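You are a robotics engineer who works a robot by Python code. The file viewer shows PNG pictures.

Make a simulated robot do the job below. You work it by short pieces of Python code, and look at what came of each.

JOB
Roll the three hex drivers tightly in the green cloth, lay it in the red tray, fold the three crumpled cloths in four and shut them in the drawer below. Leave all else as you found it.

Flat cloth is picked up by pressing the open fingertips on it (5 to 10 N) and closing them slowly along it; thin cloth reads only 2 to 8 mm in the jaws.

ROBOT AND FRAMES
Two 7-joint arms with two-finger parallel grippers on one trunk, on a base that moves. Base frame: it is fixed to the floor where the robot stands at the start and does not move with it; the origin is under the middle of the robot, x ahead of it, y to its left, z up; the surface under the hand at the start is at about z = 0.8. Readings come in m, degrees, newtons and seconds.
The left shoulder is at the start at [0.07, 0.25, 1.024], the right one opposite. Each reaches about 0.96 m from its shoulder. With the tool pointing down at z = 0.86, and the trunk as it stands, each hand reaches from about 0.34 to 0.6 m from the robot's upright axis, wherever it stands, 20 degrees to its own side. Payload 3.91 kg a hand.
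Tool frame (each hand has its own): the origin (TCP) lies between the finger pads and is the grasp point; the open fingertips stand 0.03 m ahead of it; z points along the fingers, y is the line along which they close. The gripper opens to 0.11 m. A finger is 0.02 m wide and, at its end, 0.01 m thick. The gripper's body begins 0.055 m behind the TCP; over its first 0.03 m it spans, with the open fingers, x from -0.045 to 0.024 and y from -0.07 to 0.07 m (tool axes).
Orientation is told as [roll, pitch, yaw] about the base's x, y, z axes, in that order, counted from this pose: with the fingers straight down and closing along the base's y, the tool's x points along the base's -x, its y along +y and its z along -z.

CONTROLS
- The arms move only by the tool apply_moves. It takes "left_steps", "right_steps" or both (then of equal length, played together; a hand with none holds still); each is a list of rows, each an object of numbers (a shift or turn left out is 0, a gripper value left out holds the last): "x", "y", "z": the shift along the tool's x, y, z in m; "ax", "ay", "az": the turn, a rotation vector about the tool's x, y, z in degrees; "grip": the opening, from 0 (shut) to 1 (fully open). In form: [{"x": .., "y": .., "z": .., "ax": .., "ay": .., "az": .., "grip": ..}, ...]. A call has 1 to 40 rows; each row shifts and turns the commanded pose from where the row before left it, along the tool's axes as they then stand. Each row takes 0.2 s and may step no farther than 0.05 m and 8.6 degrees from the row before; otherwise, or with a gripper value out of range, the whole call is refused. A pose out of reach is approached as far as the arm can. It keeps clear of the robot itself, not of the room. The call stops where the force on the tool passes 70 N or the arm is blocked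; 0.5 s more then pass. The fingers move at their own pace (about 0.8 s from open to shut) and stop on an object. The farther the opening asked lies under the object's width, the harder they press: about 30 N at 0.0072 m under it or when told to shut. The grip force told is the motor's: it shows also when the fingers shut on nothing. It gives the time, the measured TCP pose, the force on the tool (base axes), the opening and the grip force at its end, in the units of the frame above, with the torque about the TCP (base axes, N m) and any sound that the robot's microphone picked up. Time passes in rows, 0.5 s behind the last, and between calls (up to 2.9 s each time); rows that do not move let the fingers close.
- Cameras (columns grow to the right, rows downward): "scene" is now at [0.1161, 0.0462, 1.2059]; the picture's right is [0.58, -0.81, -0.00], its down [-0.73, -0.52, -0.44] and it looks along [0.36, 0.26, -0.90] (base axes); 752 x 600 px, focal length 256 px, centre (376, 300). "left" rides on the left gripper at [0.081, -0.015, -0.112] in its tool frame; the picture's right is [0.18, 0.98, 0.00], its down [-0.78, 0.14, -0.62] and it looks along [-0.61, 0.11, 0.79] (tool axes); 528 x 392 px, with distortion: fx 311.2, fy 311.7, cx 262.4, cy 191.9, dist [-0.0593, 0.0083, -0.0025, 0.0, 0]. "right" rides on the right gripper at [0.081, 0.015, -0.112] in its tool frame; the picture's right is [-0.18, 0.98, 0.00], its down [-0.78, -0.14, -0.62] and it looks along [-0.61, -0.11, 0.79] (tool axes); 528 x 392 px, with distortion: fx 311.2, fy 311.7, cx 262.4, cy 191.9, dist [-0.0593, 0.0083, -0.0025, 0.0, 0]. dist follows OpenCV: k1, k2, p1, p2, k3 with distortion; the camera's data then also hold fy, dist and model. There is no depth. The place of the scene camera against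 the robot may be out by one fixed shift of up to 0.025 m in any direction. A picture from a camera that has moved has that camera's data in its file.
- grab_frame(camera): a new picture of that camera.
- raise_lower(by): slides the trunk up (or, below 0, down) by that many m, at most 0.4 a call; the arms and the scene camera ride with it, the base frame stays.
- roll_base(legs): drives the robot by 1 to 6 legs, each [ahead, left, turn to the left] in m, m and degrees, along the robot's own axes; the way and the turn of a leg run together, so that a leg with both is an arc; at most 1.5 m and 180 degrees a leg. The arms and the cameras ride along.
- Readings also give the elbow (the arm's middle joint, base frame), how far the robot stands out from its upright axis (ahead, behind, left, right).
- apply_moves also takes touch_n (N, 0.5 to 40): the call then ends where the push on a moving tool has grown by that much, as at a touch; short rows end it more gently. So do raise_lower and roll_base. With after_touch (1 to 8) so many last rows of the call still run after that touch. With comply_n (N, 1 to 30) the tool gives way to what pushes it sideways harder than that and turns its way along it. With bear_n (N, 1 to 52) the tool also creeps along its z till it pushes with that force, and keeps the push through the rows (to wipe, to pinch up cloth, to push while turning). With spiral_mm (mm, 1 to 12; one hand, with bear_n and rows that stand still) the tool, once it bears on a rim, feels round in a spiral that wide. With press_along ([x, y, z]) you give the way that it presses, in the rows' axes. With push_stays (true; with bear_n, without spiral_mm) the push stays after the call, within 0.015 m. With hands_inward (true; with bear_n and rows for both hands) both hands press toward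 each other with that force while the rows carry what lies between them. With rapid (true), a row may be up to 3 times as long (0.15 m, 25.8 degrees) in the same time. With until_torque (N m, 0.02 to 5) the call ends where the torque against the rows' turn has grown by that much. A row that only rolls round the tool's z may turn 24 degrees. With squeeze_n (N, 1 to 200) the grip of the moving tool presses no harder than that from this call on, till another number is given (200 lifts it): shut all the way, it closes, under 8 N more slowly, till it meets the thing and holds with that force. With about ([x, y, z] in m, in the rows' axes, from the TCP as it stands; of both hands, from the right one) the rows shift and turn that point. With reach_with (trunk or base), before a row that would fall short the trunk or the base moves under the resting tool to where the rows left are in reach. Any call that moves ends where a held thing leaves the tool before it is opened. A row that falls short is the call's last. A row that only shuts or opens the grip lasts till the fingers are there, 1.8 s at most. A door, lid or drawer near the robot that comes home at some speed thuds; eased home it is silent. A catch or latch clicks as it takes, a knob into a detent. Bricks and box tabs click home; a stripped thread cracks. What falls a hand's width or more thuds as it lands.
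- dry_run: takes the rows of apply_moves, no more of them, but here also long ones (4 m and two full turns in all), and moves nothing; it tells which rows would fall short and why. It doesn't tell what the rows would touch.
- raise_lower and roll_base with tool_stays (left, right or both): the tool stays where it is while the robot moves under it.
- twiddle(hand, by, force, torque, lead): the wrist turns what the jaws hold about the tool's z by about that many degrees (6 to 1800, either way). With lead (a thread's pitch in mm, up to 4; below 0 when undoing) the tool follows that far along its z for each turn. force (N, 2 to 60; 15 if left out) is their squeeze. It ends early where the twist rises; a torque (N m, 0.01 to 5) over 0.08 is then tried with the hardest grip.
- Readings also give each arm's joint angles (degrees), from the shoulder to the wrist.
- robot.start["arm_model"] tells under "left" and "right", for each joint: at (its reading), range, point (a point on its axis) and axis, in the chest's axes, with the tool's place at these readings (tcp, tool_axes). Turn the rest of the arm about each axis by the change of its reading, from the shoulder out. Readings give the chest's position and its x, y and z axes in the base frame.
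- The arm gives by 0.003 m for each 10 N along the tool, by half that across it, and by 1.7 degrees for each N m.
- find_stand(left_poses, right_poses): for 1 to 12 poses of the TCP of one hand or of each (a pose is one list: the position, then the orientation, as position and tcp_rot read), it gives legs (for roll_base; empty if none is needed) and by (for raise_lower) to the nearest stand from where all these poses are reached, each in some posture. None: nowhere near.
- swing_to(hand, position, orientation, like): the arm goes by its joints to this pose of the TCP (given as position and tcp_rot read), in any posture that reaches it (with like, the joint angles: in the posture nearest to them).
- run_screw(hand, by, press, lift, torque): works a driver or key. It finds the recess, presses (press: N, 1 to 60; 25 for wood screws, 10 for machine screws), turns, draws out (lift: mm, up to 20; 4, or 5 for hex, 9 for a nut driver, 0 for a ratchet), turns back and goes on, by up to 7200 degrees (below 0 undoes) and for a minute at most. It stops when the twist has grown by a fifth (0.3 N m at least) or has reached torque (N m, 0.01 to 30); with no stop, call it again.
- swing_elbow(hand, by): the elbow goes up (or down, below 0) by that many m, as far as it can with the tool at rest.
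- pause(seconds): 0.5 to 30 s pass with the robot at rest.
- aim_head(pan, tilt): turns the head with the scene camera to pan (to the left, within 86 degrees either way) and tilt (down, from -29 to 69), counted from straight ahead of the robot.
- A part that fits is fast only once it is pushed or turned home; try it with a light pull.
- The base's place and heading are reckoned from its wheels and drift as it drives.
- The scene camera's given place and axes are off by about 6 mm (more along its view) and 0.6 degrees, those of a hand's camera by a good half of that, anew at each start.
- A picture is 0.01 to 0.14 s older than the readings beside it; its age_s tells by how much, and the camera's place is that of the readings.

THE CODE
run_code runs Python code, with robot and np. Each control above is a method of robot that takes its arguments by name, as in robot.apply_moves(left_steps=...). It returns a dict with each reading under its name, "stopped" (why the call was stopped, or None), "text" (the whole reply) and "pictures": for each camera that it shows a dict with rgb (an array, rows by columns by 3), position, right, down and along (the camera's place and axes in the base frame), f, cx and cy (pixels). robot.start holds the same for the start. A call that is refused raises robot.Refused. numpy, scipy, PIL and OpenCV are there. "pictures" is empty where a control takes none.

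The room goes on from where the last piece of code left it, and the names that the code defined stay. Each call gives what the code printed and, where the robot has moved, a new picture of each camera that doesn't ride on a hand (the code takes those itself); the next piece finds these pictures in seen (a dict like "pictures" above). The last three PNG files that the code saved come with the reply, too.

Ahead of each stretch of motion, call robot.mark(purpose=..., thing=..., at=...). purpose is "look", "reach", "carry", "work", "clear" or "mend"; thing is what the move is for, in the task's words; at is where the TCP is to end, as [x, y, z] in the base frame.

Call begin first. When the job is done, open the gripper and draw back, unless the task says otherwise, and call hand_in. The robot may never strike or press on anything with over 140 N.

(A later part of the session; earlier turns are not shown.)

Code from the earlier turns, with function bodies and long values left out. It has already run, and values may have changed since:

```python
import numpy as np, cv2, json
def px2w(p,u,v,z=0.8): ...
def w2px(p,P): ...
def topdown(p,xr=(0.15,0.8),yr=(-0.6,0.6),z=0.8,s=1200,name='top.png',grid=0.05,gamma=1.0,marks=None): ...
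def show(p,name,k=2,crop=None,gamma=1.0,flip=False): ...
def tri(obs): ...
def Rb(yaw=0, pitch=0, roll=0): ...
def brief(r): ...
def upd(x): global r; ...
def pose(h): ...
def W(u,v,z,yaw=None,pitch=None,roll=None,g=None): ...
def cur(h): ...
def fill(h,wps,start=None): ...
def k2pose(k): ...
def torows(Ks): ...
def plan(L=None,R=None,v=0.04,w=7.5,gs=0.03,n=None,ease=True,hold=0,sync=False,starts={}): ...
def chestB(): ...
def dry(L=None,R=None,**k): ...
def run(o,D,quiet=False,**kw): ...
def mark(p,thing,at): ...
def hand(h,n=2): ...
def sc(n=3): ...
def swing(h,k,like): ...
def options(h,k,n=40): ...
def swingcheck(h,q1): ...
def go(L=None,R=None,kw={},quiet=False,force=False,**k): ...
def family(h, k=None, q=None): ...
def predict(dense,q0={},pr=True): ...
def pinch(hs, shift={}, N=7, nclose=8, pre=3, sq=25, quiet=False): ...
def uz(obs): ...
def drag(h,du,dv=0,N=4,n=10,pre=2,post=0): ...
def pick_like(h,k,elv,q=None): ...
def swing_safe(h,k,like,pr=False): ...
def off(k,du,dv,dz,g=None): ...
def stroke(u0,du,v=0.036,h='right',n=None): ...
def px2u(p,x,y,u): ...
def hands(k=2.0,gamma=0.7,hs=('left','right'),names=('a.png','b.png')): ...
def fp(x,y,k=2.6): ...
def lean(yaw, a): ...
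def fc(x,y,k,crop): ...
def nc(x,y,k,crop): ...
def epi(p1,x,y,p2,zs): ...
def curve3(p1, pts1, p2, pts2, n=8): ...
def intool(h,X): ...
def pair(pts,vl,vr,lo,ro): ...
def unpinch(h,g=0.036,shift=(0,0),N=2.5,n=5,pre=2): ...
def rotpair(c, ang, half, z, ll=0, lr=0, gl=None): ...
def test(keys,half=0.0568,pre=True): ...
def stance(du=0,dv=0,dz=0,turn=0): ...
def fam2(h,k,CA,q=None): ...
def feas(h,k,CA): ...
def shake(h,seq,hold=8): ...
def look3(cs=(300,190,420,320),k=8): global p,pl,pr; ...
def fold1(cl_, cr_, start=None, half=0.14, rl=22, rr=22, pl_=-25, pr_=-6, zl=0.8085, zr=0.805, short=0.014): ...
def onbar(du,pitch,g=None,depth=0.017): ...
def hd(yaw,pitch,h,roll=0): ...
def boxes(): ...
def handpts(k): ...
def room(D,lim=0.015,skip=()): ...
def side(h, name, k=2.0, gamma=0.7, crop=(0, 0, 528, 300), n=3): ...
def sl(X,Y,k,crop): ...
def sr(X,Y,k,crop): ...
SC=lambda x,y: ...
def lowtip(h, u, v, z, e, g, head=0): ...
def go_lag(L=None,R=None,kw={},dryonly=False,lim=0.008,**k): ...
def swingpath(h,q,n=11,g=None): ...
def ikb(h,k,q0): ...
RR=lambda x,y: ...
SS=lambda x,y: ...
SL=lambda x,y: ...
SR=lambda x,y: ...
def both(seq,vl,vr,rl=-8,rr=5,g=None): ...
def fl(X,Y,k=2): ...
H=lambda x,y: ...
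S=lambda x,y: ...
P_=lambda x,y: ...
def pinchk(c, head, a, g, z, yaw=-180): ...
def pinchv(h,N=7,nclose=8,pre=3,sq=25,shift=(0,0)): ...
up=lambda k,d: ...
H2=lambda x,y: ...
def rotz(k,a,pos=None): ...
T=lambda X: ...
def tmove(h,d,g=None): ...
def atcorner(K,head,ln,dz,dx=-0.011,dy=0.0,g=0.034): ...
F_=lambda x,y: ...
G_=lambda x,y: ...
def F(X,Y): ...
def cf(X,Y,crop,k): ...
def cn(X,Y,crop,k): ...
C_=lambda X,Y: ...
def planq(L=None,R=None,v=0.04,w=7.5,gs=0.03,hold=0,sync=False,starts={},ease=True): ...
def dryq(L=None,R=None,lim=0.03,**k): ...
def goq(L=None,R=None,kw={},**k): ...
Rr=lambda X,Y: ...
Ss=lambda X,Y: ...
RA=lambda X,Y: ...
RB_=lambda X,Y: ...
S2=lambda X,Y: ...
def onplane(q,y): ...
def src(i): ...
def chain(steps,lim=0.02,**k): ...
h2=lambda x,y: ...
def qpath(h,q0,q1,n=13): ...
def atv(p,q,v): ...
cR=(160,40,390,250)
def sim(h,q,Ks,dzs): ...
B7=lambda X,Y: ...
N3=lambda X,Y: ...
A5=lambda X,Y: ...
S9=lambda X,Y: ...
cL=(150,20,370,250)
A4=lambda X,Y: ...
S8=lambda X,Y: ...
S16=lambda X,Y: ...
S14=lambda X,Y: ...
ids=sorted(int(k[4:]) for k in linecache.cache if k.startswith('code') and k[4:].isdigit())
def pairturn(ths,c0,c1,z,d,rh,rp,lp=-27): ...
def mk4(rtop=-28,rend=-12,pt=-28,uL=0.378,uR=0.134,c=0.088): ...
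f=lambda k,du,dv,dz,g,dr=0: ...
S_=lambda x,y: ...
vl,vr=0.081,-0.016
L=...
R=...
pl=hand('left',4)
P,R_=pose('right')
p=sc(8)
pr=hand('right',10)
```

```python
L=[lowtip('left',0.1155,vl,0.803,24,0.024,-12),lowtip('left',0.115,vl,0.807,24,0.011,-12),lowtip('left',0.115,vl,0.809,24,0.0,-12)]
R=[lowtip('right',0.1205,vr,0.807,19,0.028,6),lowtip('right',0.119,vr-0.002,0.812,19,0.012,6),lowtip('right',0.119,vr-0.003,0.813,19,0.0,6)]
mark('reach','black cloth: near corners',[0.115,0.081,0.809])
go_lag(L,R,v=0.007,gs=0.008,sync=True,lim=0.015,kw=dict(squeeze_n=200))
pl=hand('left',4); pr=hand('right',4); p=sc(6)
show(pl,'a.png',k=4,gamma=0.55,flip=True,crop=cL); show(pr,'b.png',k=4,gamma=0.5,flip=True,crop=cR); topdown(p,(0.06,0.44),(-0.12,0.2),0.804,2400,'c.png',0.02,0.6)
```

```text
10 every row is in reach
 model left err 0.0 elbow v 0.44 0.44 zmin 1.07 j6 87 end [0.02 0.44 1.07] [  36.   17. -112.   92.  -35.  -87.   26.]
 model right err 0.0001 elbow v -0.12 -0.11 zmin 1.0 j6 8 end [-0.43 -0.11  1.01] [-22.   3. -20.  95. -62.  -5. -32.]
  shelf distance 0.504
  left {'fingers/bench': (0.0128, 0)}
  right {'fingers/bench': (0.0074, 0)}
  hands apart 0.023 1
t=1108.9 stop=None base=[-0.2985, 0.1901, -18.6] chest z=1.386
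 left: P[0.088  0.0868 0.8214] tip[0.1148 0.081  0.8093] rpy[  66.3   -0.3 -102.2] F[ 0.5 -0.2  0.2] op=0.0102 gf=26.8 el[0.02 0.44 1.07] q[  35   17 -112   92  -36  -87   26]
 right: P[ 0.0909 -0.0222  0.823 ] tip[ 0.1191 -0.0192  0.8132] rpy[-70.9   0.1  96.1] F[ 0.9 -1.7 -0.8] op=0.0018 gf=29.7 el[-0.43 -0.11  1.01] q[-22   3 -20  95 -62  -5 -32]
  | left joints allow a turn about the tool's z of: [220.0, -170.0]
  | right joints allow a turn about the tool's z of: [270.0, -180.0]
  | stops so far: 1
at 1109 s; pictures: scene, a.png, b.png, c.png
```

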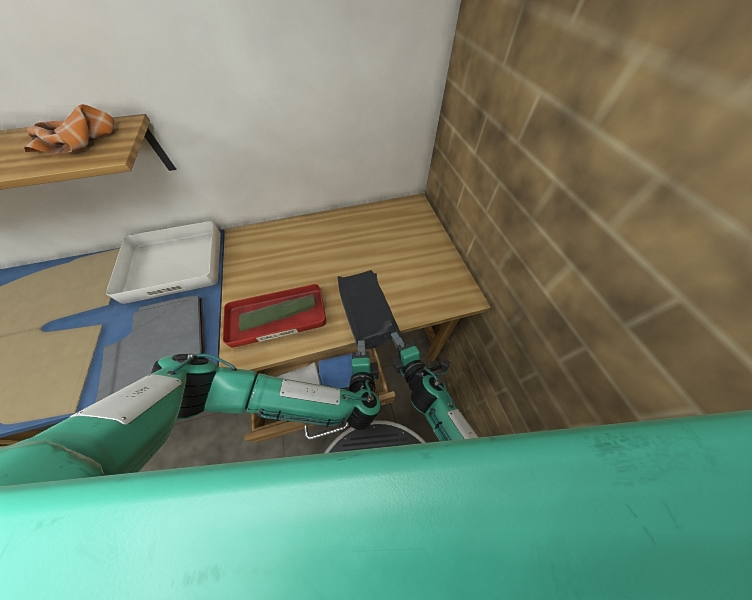

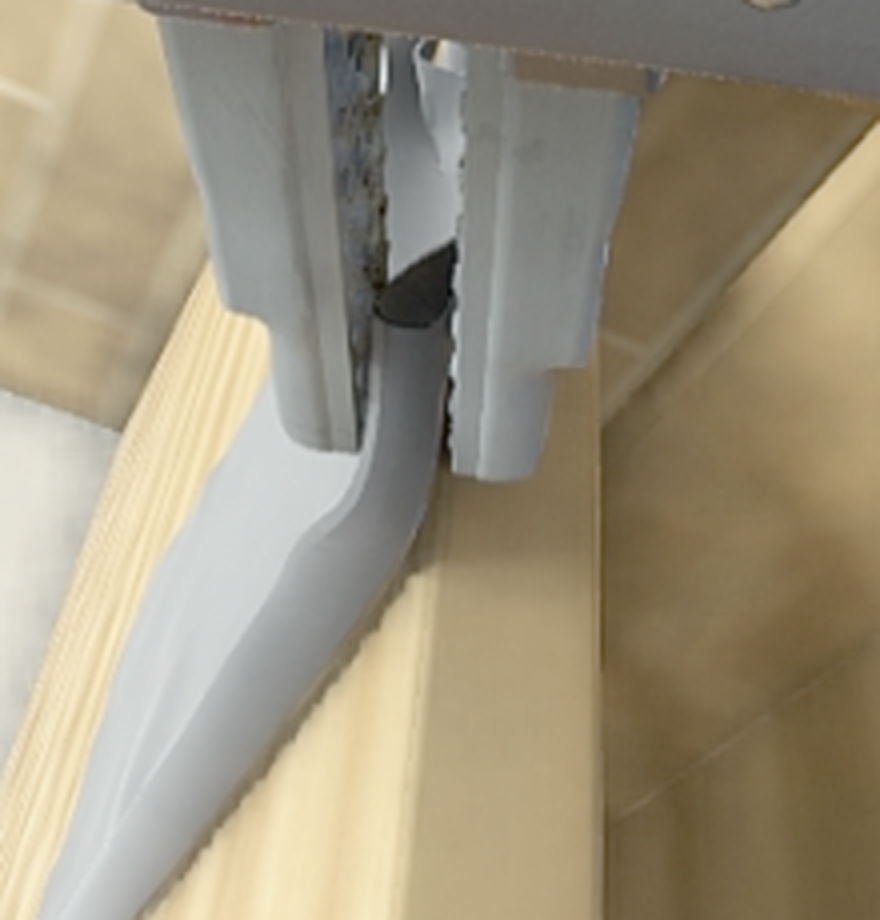

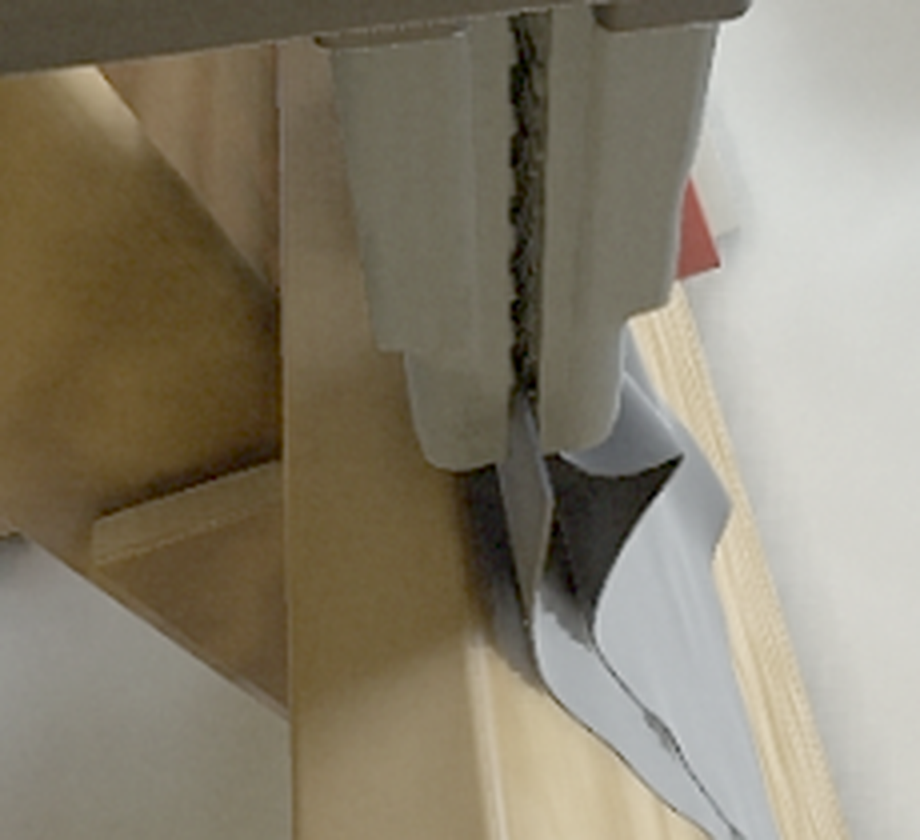

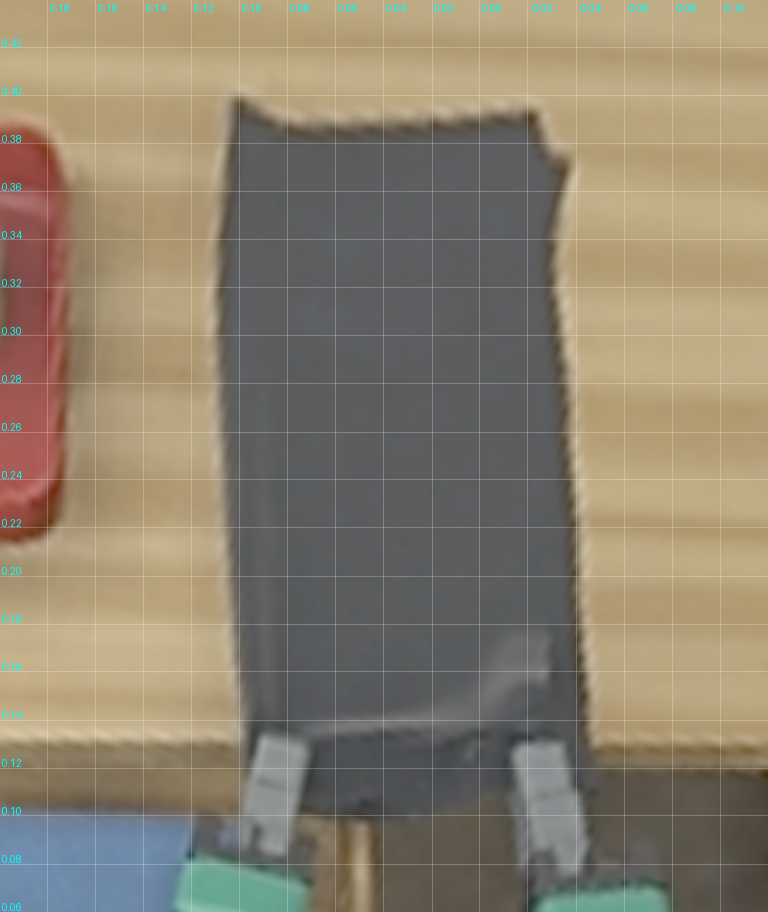

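```python
x=upd(robot.pause(seconds=0.6)); brief(x)
pl=hand('left',4); pr=hand('right',8)
show(pl,'a.png',k=4,gamma=0.55,flip=True,crop=cL); show(pr,'b.png',k=10,gamma=0.45,flip=True,crop=(200,90,290,190))
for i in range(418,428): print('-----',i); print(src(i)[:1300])
```

```text
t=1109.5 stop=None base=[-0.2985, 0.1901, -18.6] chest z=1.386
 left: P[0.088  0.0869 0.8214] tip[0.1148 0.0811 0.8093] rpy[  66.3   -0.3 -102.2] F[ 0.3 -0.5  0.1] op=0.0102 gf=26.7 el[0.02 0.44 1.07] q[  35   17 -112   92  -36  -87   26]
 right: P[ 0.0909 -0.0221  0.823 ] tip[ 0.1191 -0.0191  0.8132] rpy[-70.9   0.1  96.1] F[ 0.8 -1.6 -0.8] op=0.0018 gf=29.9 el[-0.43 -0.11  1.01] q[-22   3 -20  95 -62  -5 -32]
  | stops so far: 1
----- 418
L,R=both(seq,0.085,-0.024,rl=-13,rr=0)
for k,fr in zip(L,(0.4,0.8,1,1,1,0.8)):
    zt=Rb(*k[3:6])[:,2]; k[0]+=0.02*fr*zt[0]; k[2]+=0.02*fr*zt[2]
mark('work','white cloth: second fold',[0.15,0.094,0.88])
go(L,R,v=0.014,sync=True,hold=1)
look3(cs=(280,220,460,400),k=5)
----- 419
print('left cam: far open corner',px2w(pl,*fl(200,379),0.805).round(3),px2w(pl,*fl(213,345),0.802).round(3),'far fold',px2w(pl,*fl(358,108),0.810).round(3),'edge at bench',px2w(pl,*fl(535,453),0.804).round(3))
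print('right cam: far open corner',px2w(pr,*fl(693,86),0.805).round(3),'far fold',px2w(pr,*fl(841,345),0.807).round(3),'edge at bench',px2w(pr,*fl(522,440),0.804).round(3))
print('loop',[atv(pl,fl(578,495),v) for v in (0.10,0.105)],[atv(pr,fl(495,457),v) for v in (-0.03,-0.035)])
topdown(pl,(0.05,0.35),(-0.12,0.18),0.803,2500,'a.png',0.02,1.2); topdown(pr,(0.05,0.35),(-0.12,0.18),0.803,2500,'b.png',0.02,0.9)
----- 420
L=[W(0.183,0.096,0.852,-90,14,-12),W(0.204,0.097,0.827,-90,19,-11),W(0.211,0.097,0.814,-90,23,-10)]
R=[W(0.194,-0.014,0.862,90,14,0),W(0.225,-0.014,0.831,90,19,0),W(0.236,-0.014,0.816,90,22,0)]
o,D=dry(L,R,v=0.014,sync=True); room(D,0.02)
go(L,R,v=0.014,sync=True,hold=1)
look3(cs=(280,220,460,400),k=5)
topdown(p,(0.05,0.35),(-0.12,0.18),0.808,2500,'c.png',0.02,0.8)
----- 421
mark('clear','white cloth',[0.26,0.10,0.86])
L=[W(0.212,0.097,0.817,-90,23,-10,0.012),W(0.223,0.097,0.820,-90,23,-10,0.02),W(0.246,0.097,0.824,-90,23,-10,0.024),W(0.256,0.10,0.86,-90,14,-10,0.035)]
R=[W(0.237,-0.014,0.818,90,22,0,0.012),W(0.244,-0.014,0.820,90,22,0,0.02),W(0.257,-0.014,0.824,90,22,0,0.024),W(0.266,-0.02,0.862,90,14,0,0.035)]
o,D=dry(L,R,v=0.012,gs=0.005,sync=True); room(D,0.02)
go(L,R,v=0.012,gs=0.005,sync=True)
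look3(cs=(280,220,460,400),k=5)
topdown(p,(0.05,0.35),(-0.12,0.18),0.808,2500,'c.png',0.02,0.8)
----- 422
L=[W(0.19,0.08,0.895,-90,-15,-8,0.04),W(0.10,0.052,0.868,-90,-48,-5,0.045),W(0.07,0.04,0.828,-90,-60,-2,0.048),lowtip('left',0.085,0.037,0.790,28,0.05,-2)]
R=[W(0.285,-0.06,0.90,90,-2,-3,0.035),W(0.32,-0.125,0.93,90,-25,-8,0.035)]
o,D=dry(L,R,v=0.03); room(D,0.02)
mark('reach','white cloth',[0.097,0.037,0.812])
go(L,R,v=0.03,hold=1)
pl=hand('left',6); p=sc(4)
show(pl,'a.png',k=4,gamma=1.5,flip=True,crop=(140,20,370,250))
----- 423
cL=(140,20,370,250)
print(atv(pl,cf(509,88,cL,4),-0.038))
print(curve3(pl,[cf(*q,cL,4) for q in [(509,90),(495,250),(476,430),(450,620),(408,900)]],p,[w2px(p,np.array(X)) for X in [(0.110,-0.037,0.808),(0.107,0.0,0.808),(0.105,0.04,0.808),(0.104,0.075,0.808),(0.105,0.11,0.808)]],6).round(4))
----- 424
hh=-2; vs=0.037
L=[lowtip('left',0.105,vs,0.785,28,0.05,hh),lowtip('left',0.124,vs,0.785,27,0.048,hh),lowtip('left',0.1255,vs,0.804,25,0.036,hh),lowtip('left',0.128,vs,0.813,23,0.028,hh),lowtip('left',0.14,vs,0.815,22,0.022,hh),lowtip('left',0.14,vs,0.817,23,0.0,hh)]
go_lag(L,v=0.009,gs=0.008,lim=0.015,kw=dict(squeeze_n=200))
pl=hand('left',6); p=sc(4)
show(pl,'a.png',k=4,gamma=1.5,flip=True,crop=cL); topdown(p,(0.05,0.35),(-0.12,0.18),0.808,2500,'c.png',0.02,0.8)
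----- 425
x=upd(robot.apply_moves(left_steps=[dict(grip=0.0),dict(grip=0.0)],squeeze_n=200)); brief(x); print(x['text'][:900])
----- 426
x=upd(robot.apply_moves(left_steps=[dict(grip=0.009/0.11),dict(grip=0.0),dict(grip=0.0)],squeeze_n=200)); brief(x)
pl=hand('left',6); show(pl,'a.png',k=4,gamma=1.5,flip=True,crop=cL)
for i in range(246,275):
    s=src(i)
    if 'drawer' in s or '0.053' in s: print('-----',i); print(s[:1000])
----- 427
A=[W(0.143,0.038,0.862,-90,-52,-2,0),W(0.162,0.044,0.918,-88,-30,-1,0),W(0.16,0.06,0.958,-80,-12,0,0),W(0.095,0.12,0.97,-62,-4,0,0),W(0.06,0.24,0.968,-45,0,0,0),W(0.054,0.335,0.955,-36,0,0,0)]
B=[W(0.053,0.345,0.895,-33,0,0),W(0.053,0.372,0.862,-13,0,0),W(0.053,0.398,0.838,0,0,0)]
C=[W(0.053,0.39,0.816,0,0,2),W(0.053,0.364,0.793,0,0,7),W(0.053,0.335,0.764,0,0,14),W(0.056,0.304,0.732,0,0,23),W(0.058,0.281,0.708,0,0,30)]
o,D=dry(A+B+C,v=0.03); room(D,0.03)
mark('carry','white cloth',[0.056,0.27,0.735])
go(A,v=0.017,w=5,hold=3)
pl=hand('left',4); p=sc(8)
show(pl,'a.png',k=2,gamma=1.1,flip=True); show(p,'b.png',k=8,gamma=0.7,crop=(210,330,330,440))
at 1110 s; pictures: scene, a.png, b.png
```

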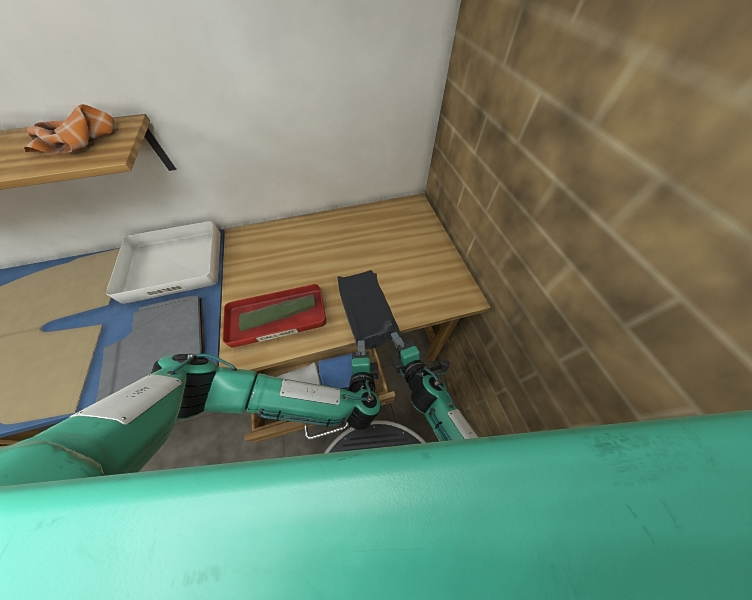

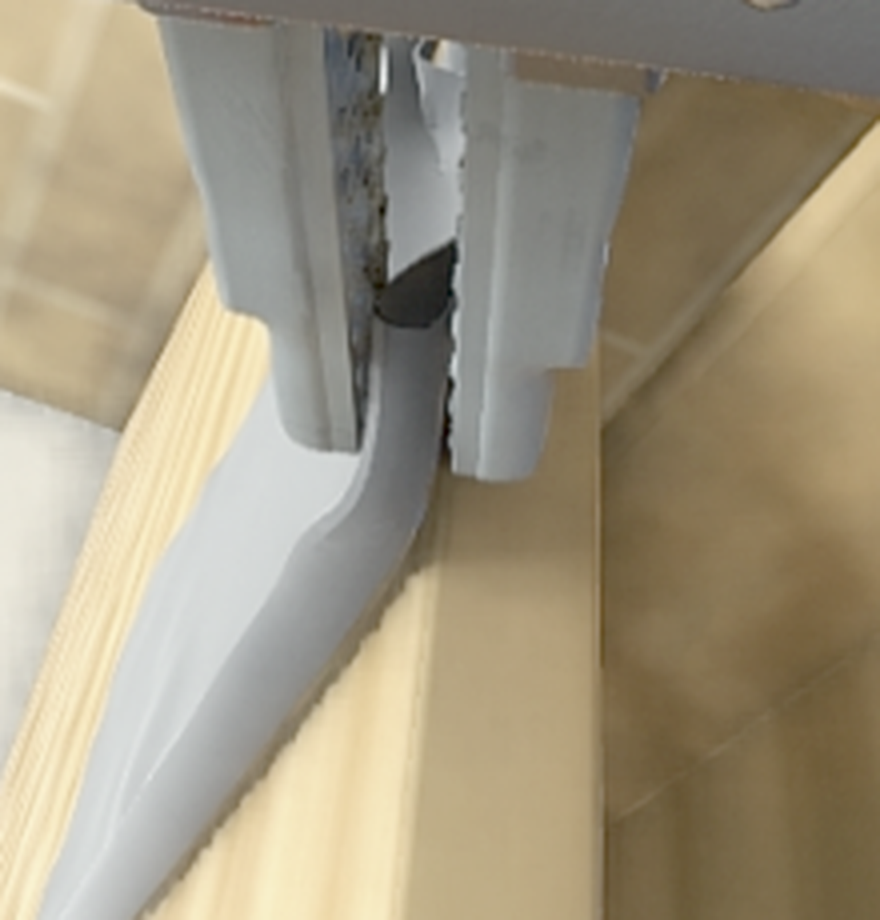

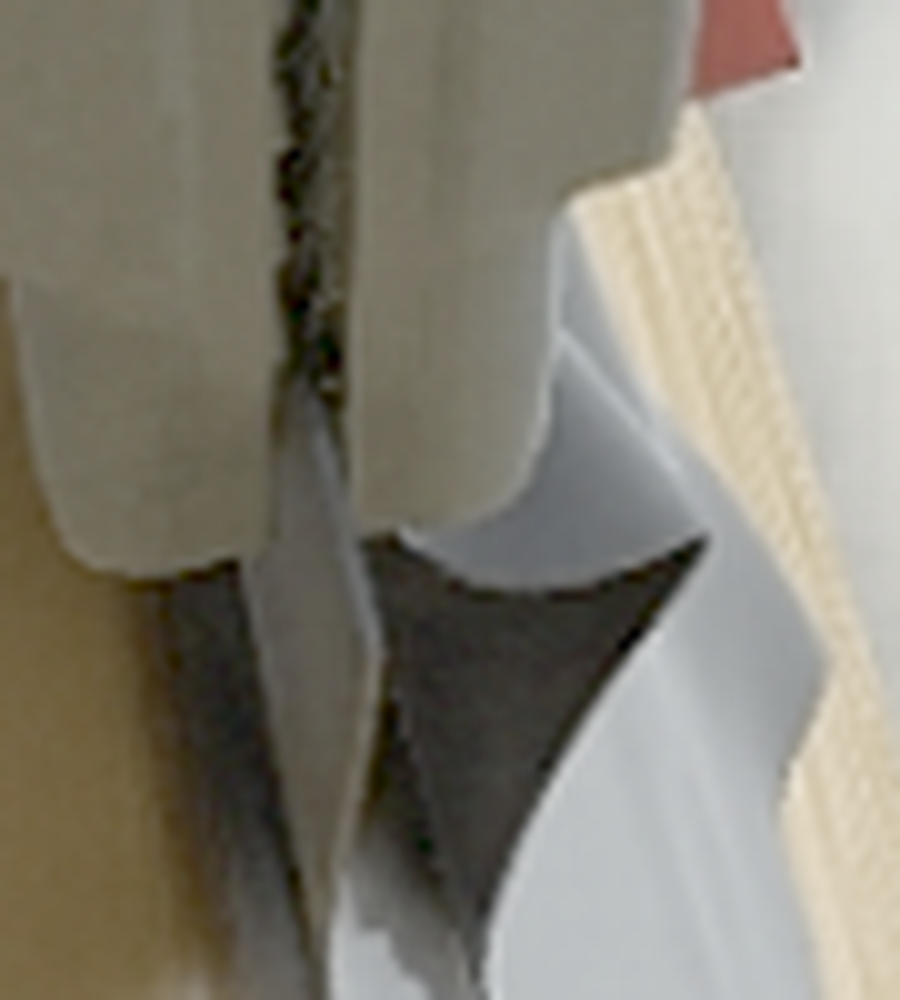

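```python
seq=[(0.108,0.853,-56,0.002),(0.084,0.91,-38,0.004),(0.057,0.946,-20,0.005),(0.082,0.937,-11,0.006),(0.11,0.921,0,0.007),(0.152,0.897,8,0.008)]
L,R=both(seq,0.081,-0.019,rl=-13,rr=1)
for K,dp in ((L,0.010),(R,0.005)):
    for k,fr in zip(K,(0.4,0.8,1,1,1,0.8)):
        zt=Rb(*k[3:6])[:,2]; k[0]+=dp*fr*zt[0]; k[2]+=dp*fr*zt[2]
o,D=dry(L,R,v=0.014,sync=True); room(D,0.025)
print(np.linalg.norm(D['left'][:,:3]-D['right'][:,:3],axis=1).round(3))
```

```text
21 rows: every row is in reach
 model left err 0.0001 elbow v 0.44 0.51 zmin 1.07 j6 87 end [0.09 0.49 1.15] [ 49.  28. -81.  97.  64. -73. -13.]
 model right err 0.0002 elbow v -0.22 -0.11 zmin 0.99 j6 114 end [-0.14 -0.17  1.02] [  22.    5.  -35.   92.   22. -113.  -62.]
  shelf distance 0.413
  left {'body/drawer front': (0.0187, 0), 'body/drawer right': (0.0156, 0), 'fingers/bench': (0.0163, 0)}
  right {'body/drawer front': (0.0194, 0), 'fingers/bench': (0.0143, 0)}
  hands apart 0.028 0
[0.1 0.1 0.1 0.1 0.1 0.1 0.1 0.1 0.1 0.1 0.1 0.1 0.1 0.1 0.1 0.1 0.1 0.1
 0.1 0.1 0.1 0.1]
at 1110 s; pictures: scene
```

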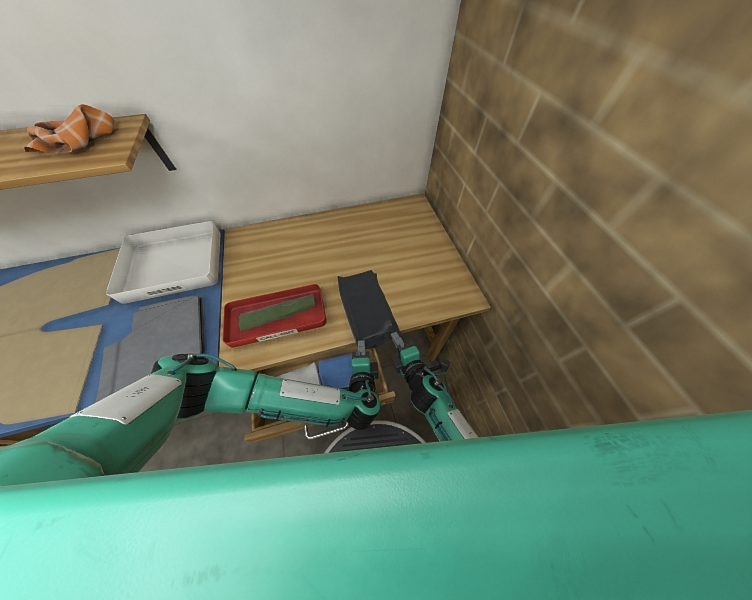

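```python
mark('work','black cloth: second fold',[0.15,0.089,0.89])
go(L,R,v=0.014,sync=True,hold=1)
pl=hand('left',4); pr=hand('right',4); p=sc(6)
show(pl,'a.png',k=2,gamma=0.55,flip=True,crop=(0,0,528,280)); show(pr,'b.png',k=2,gamma=0.5,flip=True,crop=(0,0,528,280)); show(p,'c.png',k=5,crop=(280,220,460,400),gamma=0.6)
```

```text
t=1114.3 stop=None base=[-0.2985, 0.1901, -18.6] chest z=1.3864
 left: P[0.1552 0.0951 0.9182] tip[0.1511 0.0886 0.8892] rpy[ -8.2 -12.5 -88.3] F[ 0.5 -0.4 -0.2] op=0.0099 gf=26.3 el[0.09 0.49 1.15] q[ 49  28 -80  98  63 -74 -12]
 right: P[ 0.156  -0.0112  0.9229] tip[ 0.1518 -0.0108  0.8932] rpy[ 8.1 -0.7 89.9] F[-0.1  0.2 -0.6] op=0.0018 gf=29.7 el[-0.15 -0.15  1.02] q[  20    3  -32   92   18 -115  -65]
  | left joints allow a turn about the tool's z of: [160.0, -230.0]
  | right joints allow a turn about the tool's z of: [240.0, -130.0]
  | stops so far: 1
at 1114 s; pictures: scene, a.png, b.png, c.png
```

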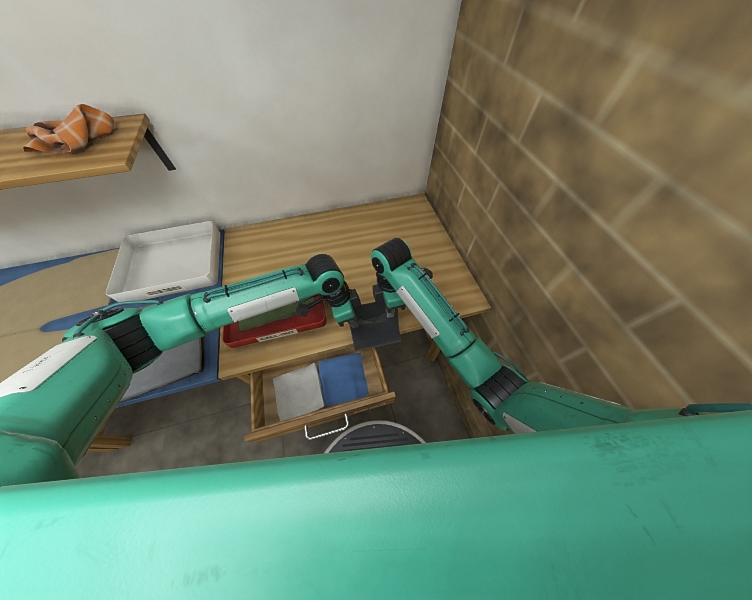

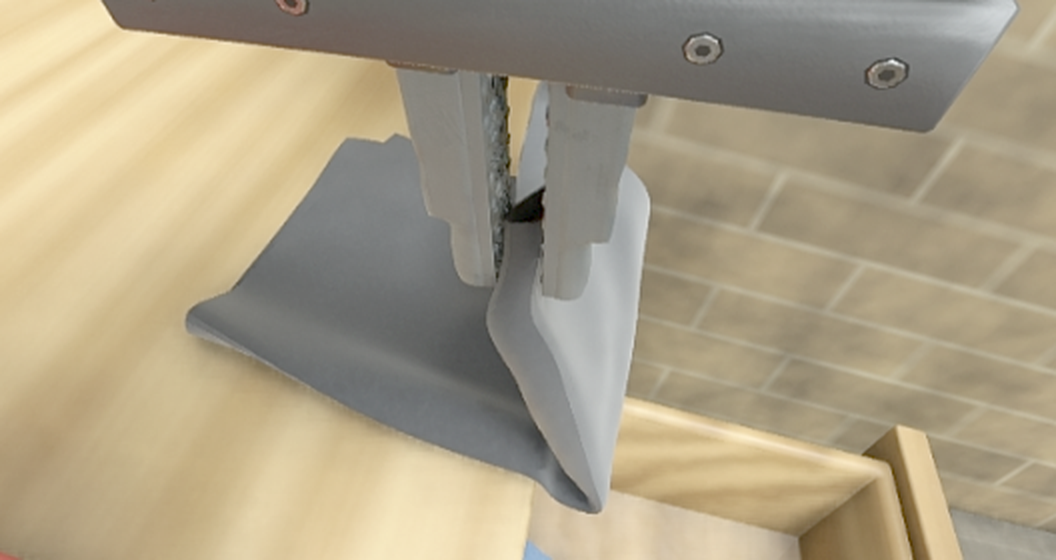

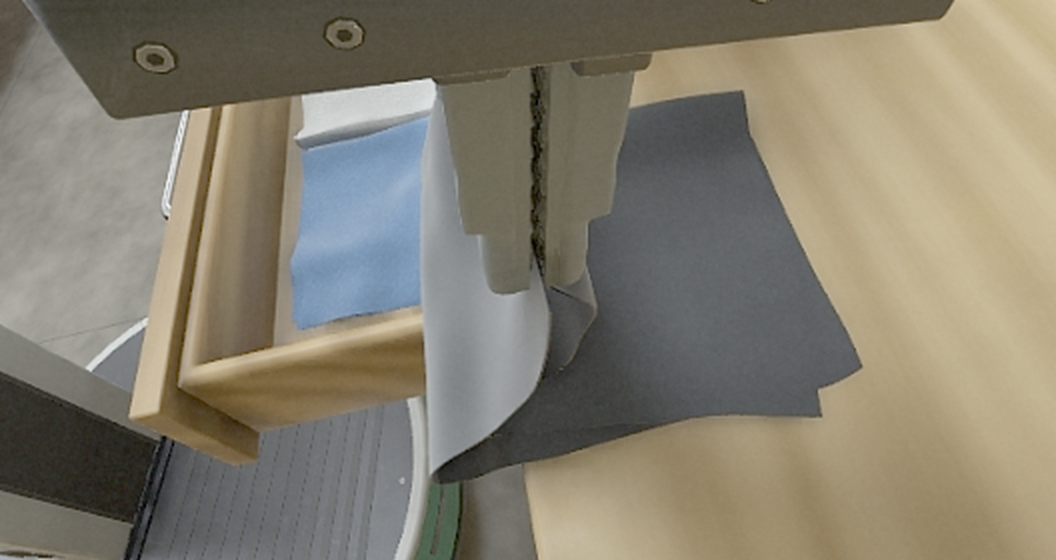

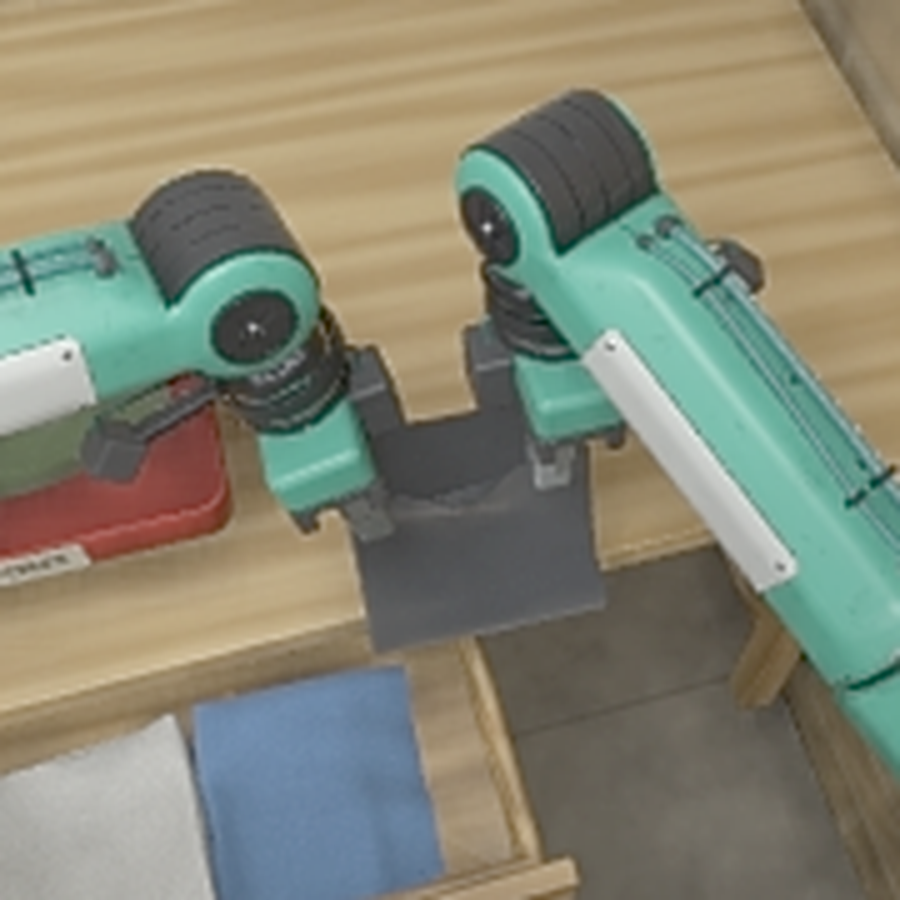

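```python
print('left cam: far fold',px2w(pl,*fl(187,325),0.808).round(3),px2w(pl,*fl(232,290),0.805).round(3),'far open',px2w(pl,*fl(346,139),0.803).round(3),px2w(pl,*fl(397,134),0.804).round(3),'edge at bench',px2w(pl,*fl(533,480),0.804).round(3))
print('right cam: far open low',px2w(pr,*fl(862,368),0.803).round(3),'top',px2w(pr,*fl(821,416),0.805).round(3),'far fold',px2w(pr,*fl(744,91),0.812).round(3),px2w(pr,*fl(750,135),0.805).round(3),'edge at bench',px2w(pr,*fl(524,464),0.803).round(3),px2w(pr,*fl(680,420),0.803).round(3))
print('loop',[atv(pl,fl(598,513),v) for v in (0.095,0.10)],[atv(pr,fl(434,480),v) for v in (-0.035,-0.04,-0.045)])
print('held corner right',[intool('right',atv(pr,fl(548,330),v)).round(3) for v in (-0.03,-0.035,-0.04)])
print('held left', [intool('left',atv(pl,fl(525,221),v)).round(3) for v in (0.095,0.10,0.105)])
topdown(pl,(0.05,0.35),(-0.12,0.18),0.803,2500,'a.png',0.02,0.6); topdown(pr,(0.05,0.35),(-0.12,0.18),0.803,2500,'b.png',0.02,0.6)
```

```text
left cam: far fold [0.264 0.086 0.808] [0.258 0.066 0.805] far open [ 0.255 -0.039  0.803] [ 0.232 -0.051  0.804] edge at bench [0.131 0.106 0.804]
right cam: far open low [ 0.256 -0.032  0.803] top [ 0.235 -0.045  0.805] far fold [0.264 0.101 0.812] [0.259 0.08  0.805] edge at bench [ 0.131 -0.037  0.803] [ 0.188 -0.035  0.803]
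loop [array([0.1002, 0.095 , 0.7663]), array([0.1028, 0.1   , 0.7781])] [array([ 0.0977, -0.035 ,  0.8006]), array([ 0.1027, -0.04  ,  0.8208]), array([ 0.1077, -0.045 ,  0.8411])]
held corner right [array([ 0.019,  0.   , -0.   ]), array([ 0.024,  0.001, -0.011]), array([ 0.029,  0.003, -0.022])]
held left [array([ 0.002,  0.   , -0.021]), array([ 0.006, -0.   , -0.027]), array([ 0.01 , -0.001, -0.033])]
at 1114 s; pictures: a.png, b.png
```

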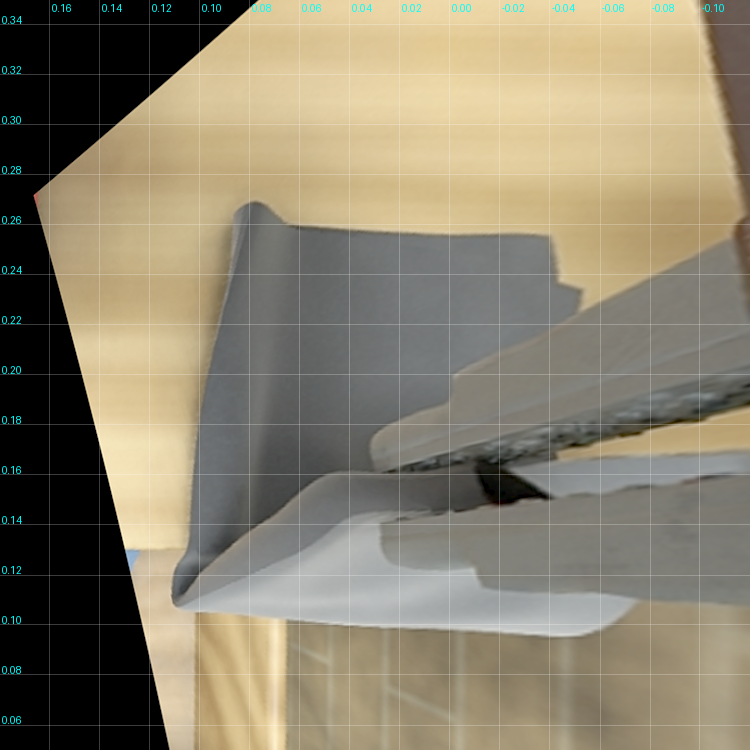

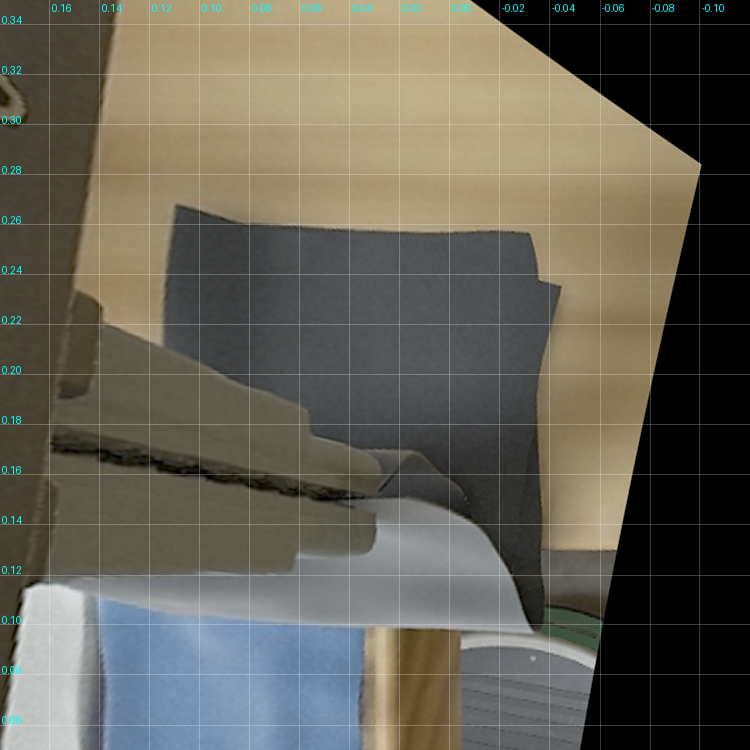

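```python
L=[W(0.191,0.086,0.856,-90,14,-12),W(0.219,0.084,0.829,-90,19,-11),W(0.229,0.083,0.816,-90,23,-10)]
R=[W(0.195,-0.013,0.860,90,14,0),W(0.226,-0.014,0.831,90,19,0),W(0.237,-0.014,0.817,90,22,0)]
o,D=dry(L,R,v=0.014,sync=True); room(D,0.02)
mark('work','black cloth: second fold',[0.229,0.083,0.816])
go(L,R,v=0.014,sync=True,hold=1)
pl=hand('left',4); pr=hand('right',4); p=sc(6)
show(pl,'a.png',k=2,gamma=0.55,flip=True,crop=(0,0,528,280)); show(pr,'b.png',k=2,gamma=0.5,flip=True,crop=(0,0,528,280)); topdown(p,(0.05,0.35),(-0.12,0.18),0.808,2500,'c.png',0.02,0.6)
```

```text
11 rows: every row is in reach
 model left err 0.0001 elbow v 0.4 0.49 zmin 1.14 j6 78 end [0.1  0.4  1.14] [ 50.  14. -77.  59.  81. -78. -39.]
 model right err 0.0001 elbow v -0.16 -0.12 zmin 1.02 j6 114 end [-0.03 -0.12  1.09] [  39.   -5.  -34.   45.   24. -103.  -73.]
  shelf distance 0.402
  left {'fingers/bench': (0.0099, 11)}
  right {'fingers/bench': (0.0126, 11)}
  hands apart 0.023 11
t=1117.2 stop=None base=[-0.2985, 0.1901, -18.6] chest z=1.3865
 left: P[0.2408 0.0888 0.8432] tip[0.2293 0.0835 0.816 ] rpy[-23.3  -9.2 -85.7] F[-0.3 -0.5 -0.1] op=0.0099 gf=25.7 el[0.1  0.41 1.14] q[ 50  15 -77  60  80 -78 -38]
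 right: P[ 0.2479 -0.0141  0.8448] tip[ 0.2368 -0.0139  0.817 ] rpy[21.9 -0.3 89.9] F[-0.4  0.6 -0.2] op=0.0018 gf=30.2 el[-0.04 -0.11  1.09] q[  38   -6  -31   47   21 -104  -73]
  | left joints allow a turn about the tool's z of: [130.0, -150.0]
  | right joints allow a turn about the tool's z of: [120.0, -110.0]
  | stops so far: 1
at 1117 s; pictures: scene, a.png, b.png, c.png
```

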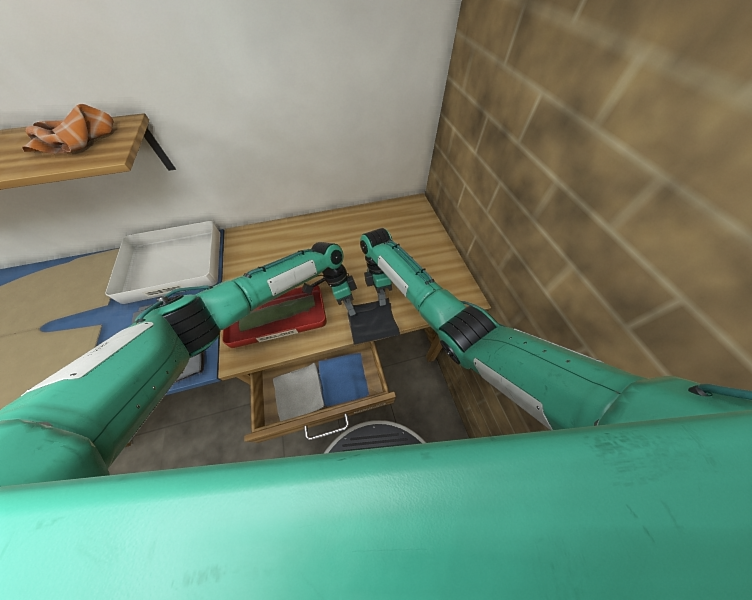

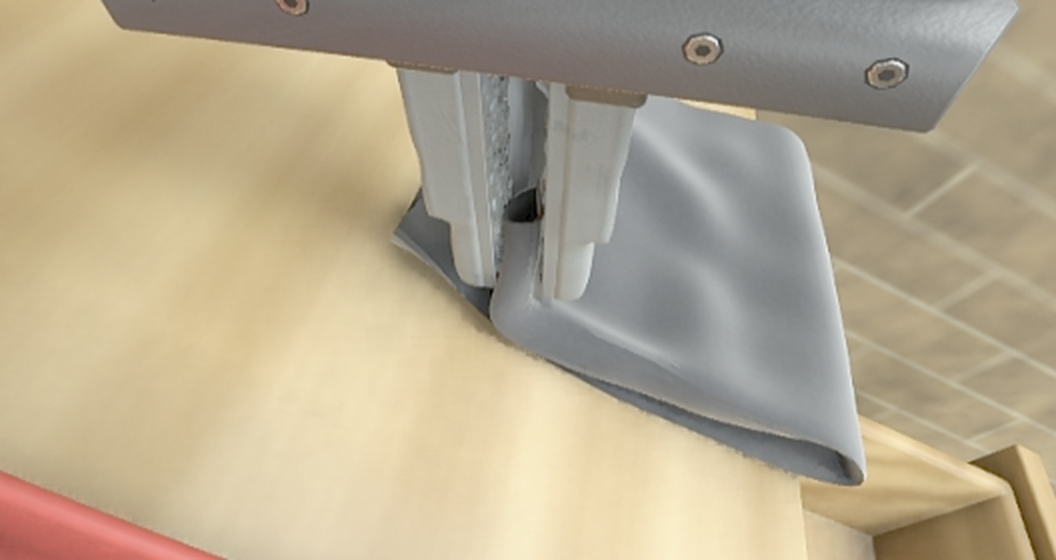

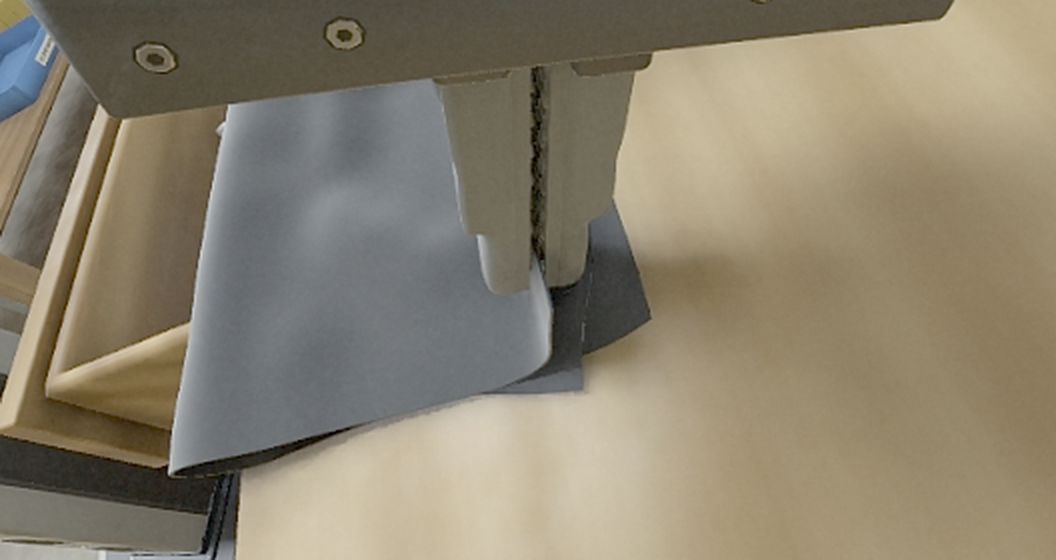

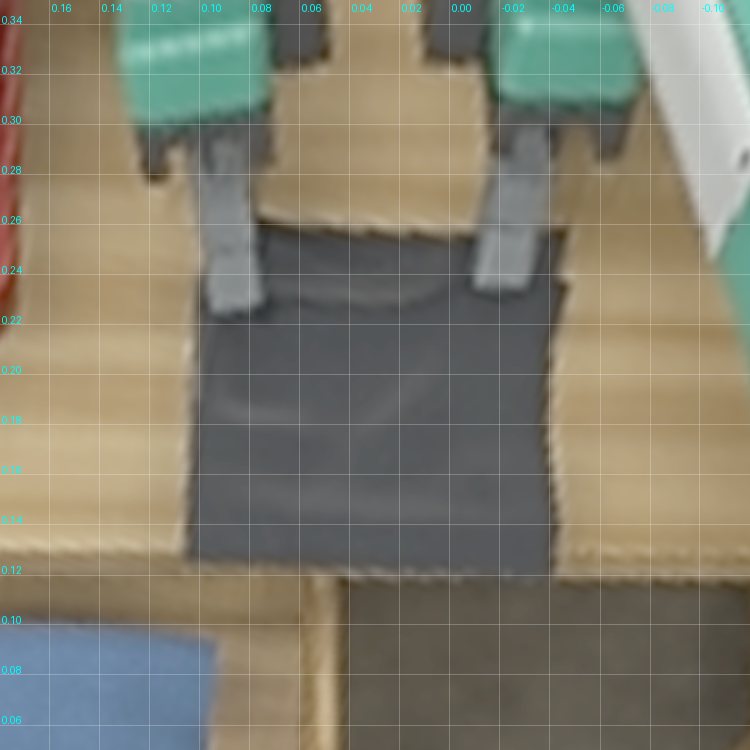

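```python
print('spine L',[px2w(pl,*fl(864,480),z).round(4) for z in (0.805,0.812,0.82)],'edge',px2w(pl,*fl(801,482),0.801).round(4))
print('spine R',[px2w(pr,*fl(168,473),z).round(4) for z in (0.805,0.812,0.82)],'edge',px2w(pr,*fl(238,476),0.801).round(4))
print(tri([(pr,*fl(168,473)),(pl,*fl(800,135))]))
print(tri([(pr,*fl(168,473)),(p,*w2px(p,np.array([0.118,-0.041,0.808])))]),tri([(pl,*fl(864,480)),(p,*w2px(p,np.array([0.127,0.106,0.808])))]))
show(p,'c.png',k=14,crop=(340,300,410,355),gamma=0.55)
hit=[i for i in ids if 225<i<280 or 325<i<350]
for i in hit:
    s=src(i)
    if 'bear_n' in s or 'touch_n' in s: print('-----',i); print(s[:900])
```

```text
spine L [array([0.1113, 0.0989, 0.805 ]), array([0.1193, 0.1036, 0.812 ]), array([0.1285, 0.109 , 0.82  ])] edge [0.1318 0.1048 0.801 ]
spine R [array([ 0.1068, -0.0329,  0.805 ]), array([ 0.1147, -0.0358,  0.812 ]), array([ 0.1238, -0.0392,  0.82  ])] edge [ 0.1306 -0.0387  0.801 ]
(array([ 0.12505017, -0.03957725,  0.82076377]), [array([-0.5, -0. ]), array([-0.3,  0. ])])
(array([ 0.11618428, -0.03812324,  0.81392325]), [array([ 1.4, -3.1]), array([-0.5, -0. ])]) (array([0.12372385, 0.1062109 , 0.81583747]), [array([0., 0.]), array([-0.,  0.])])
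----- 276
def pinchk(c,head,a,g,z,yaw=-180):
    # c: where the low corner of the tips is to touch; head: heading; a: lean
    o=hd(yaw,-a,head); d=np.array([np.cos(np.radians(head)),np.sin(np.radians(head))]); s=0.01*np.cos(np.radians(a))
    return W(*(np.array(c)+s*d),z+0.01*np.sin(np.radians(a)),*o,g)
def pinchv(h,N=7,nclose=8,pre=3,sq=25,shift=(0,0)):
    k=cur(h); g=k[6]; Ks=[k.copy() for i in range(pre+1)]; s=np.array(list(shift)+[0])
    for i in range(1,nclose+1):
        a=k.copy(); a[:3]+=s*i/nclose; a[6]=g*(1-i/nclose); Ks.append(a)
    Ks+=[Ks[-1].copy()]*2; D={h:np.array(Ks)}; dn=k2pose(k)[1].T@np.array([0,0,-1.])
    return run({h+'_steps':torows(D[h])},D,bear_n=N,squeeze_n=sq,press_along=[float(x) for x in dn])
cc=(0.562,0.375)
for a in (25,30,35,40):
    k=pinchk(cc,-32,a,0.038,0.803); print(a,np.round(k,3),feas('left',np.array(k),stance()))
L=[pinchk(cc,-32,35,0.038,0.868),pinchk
at 1117 s; pictures: c.png
```

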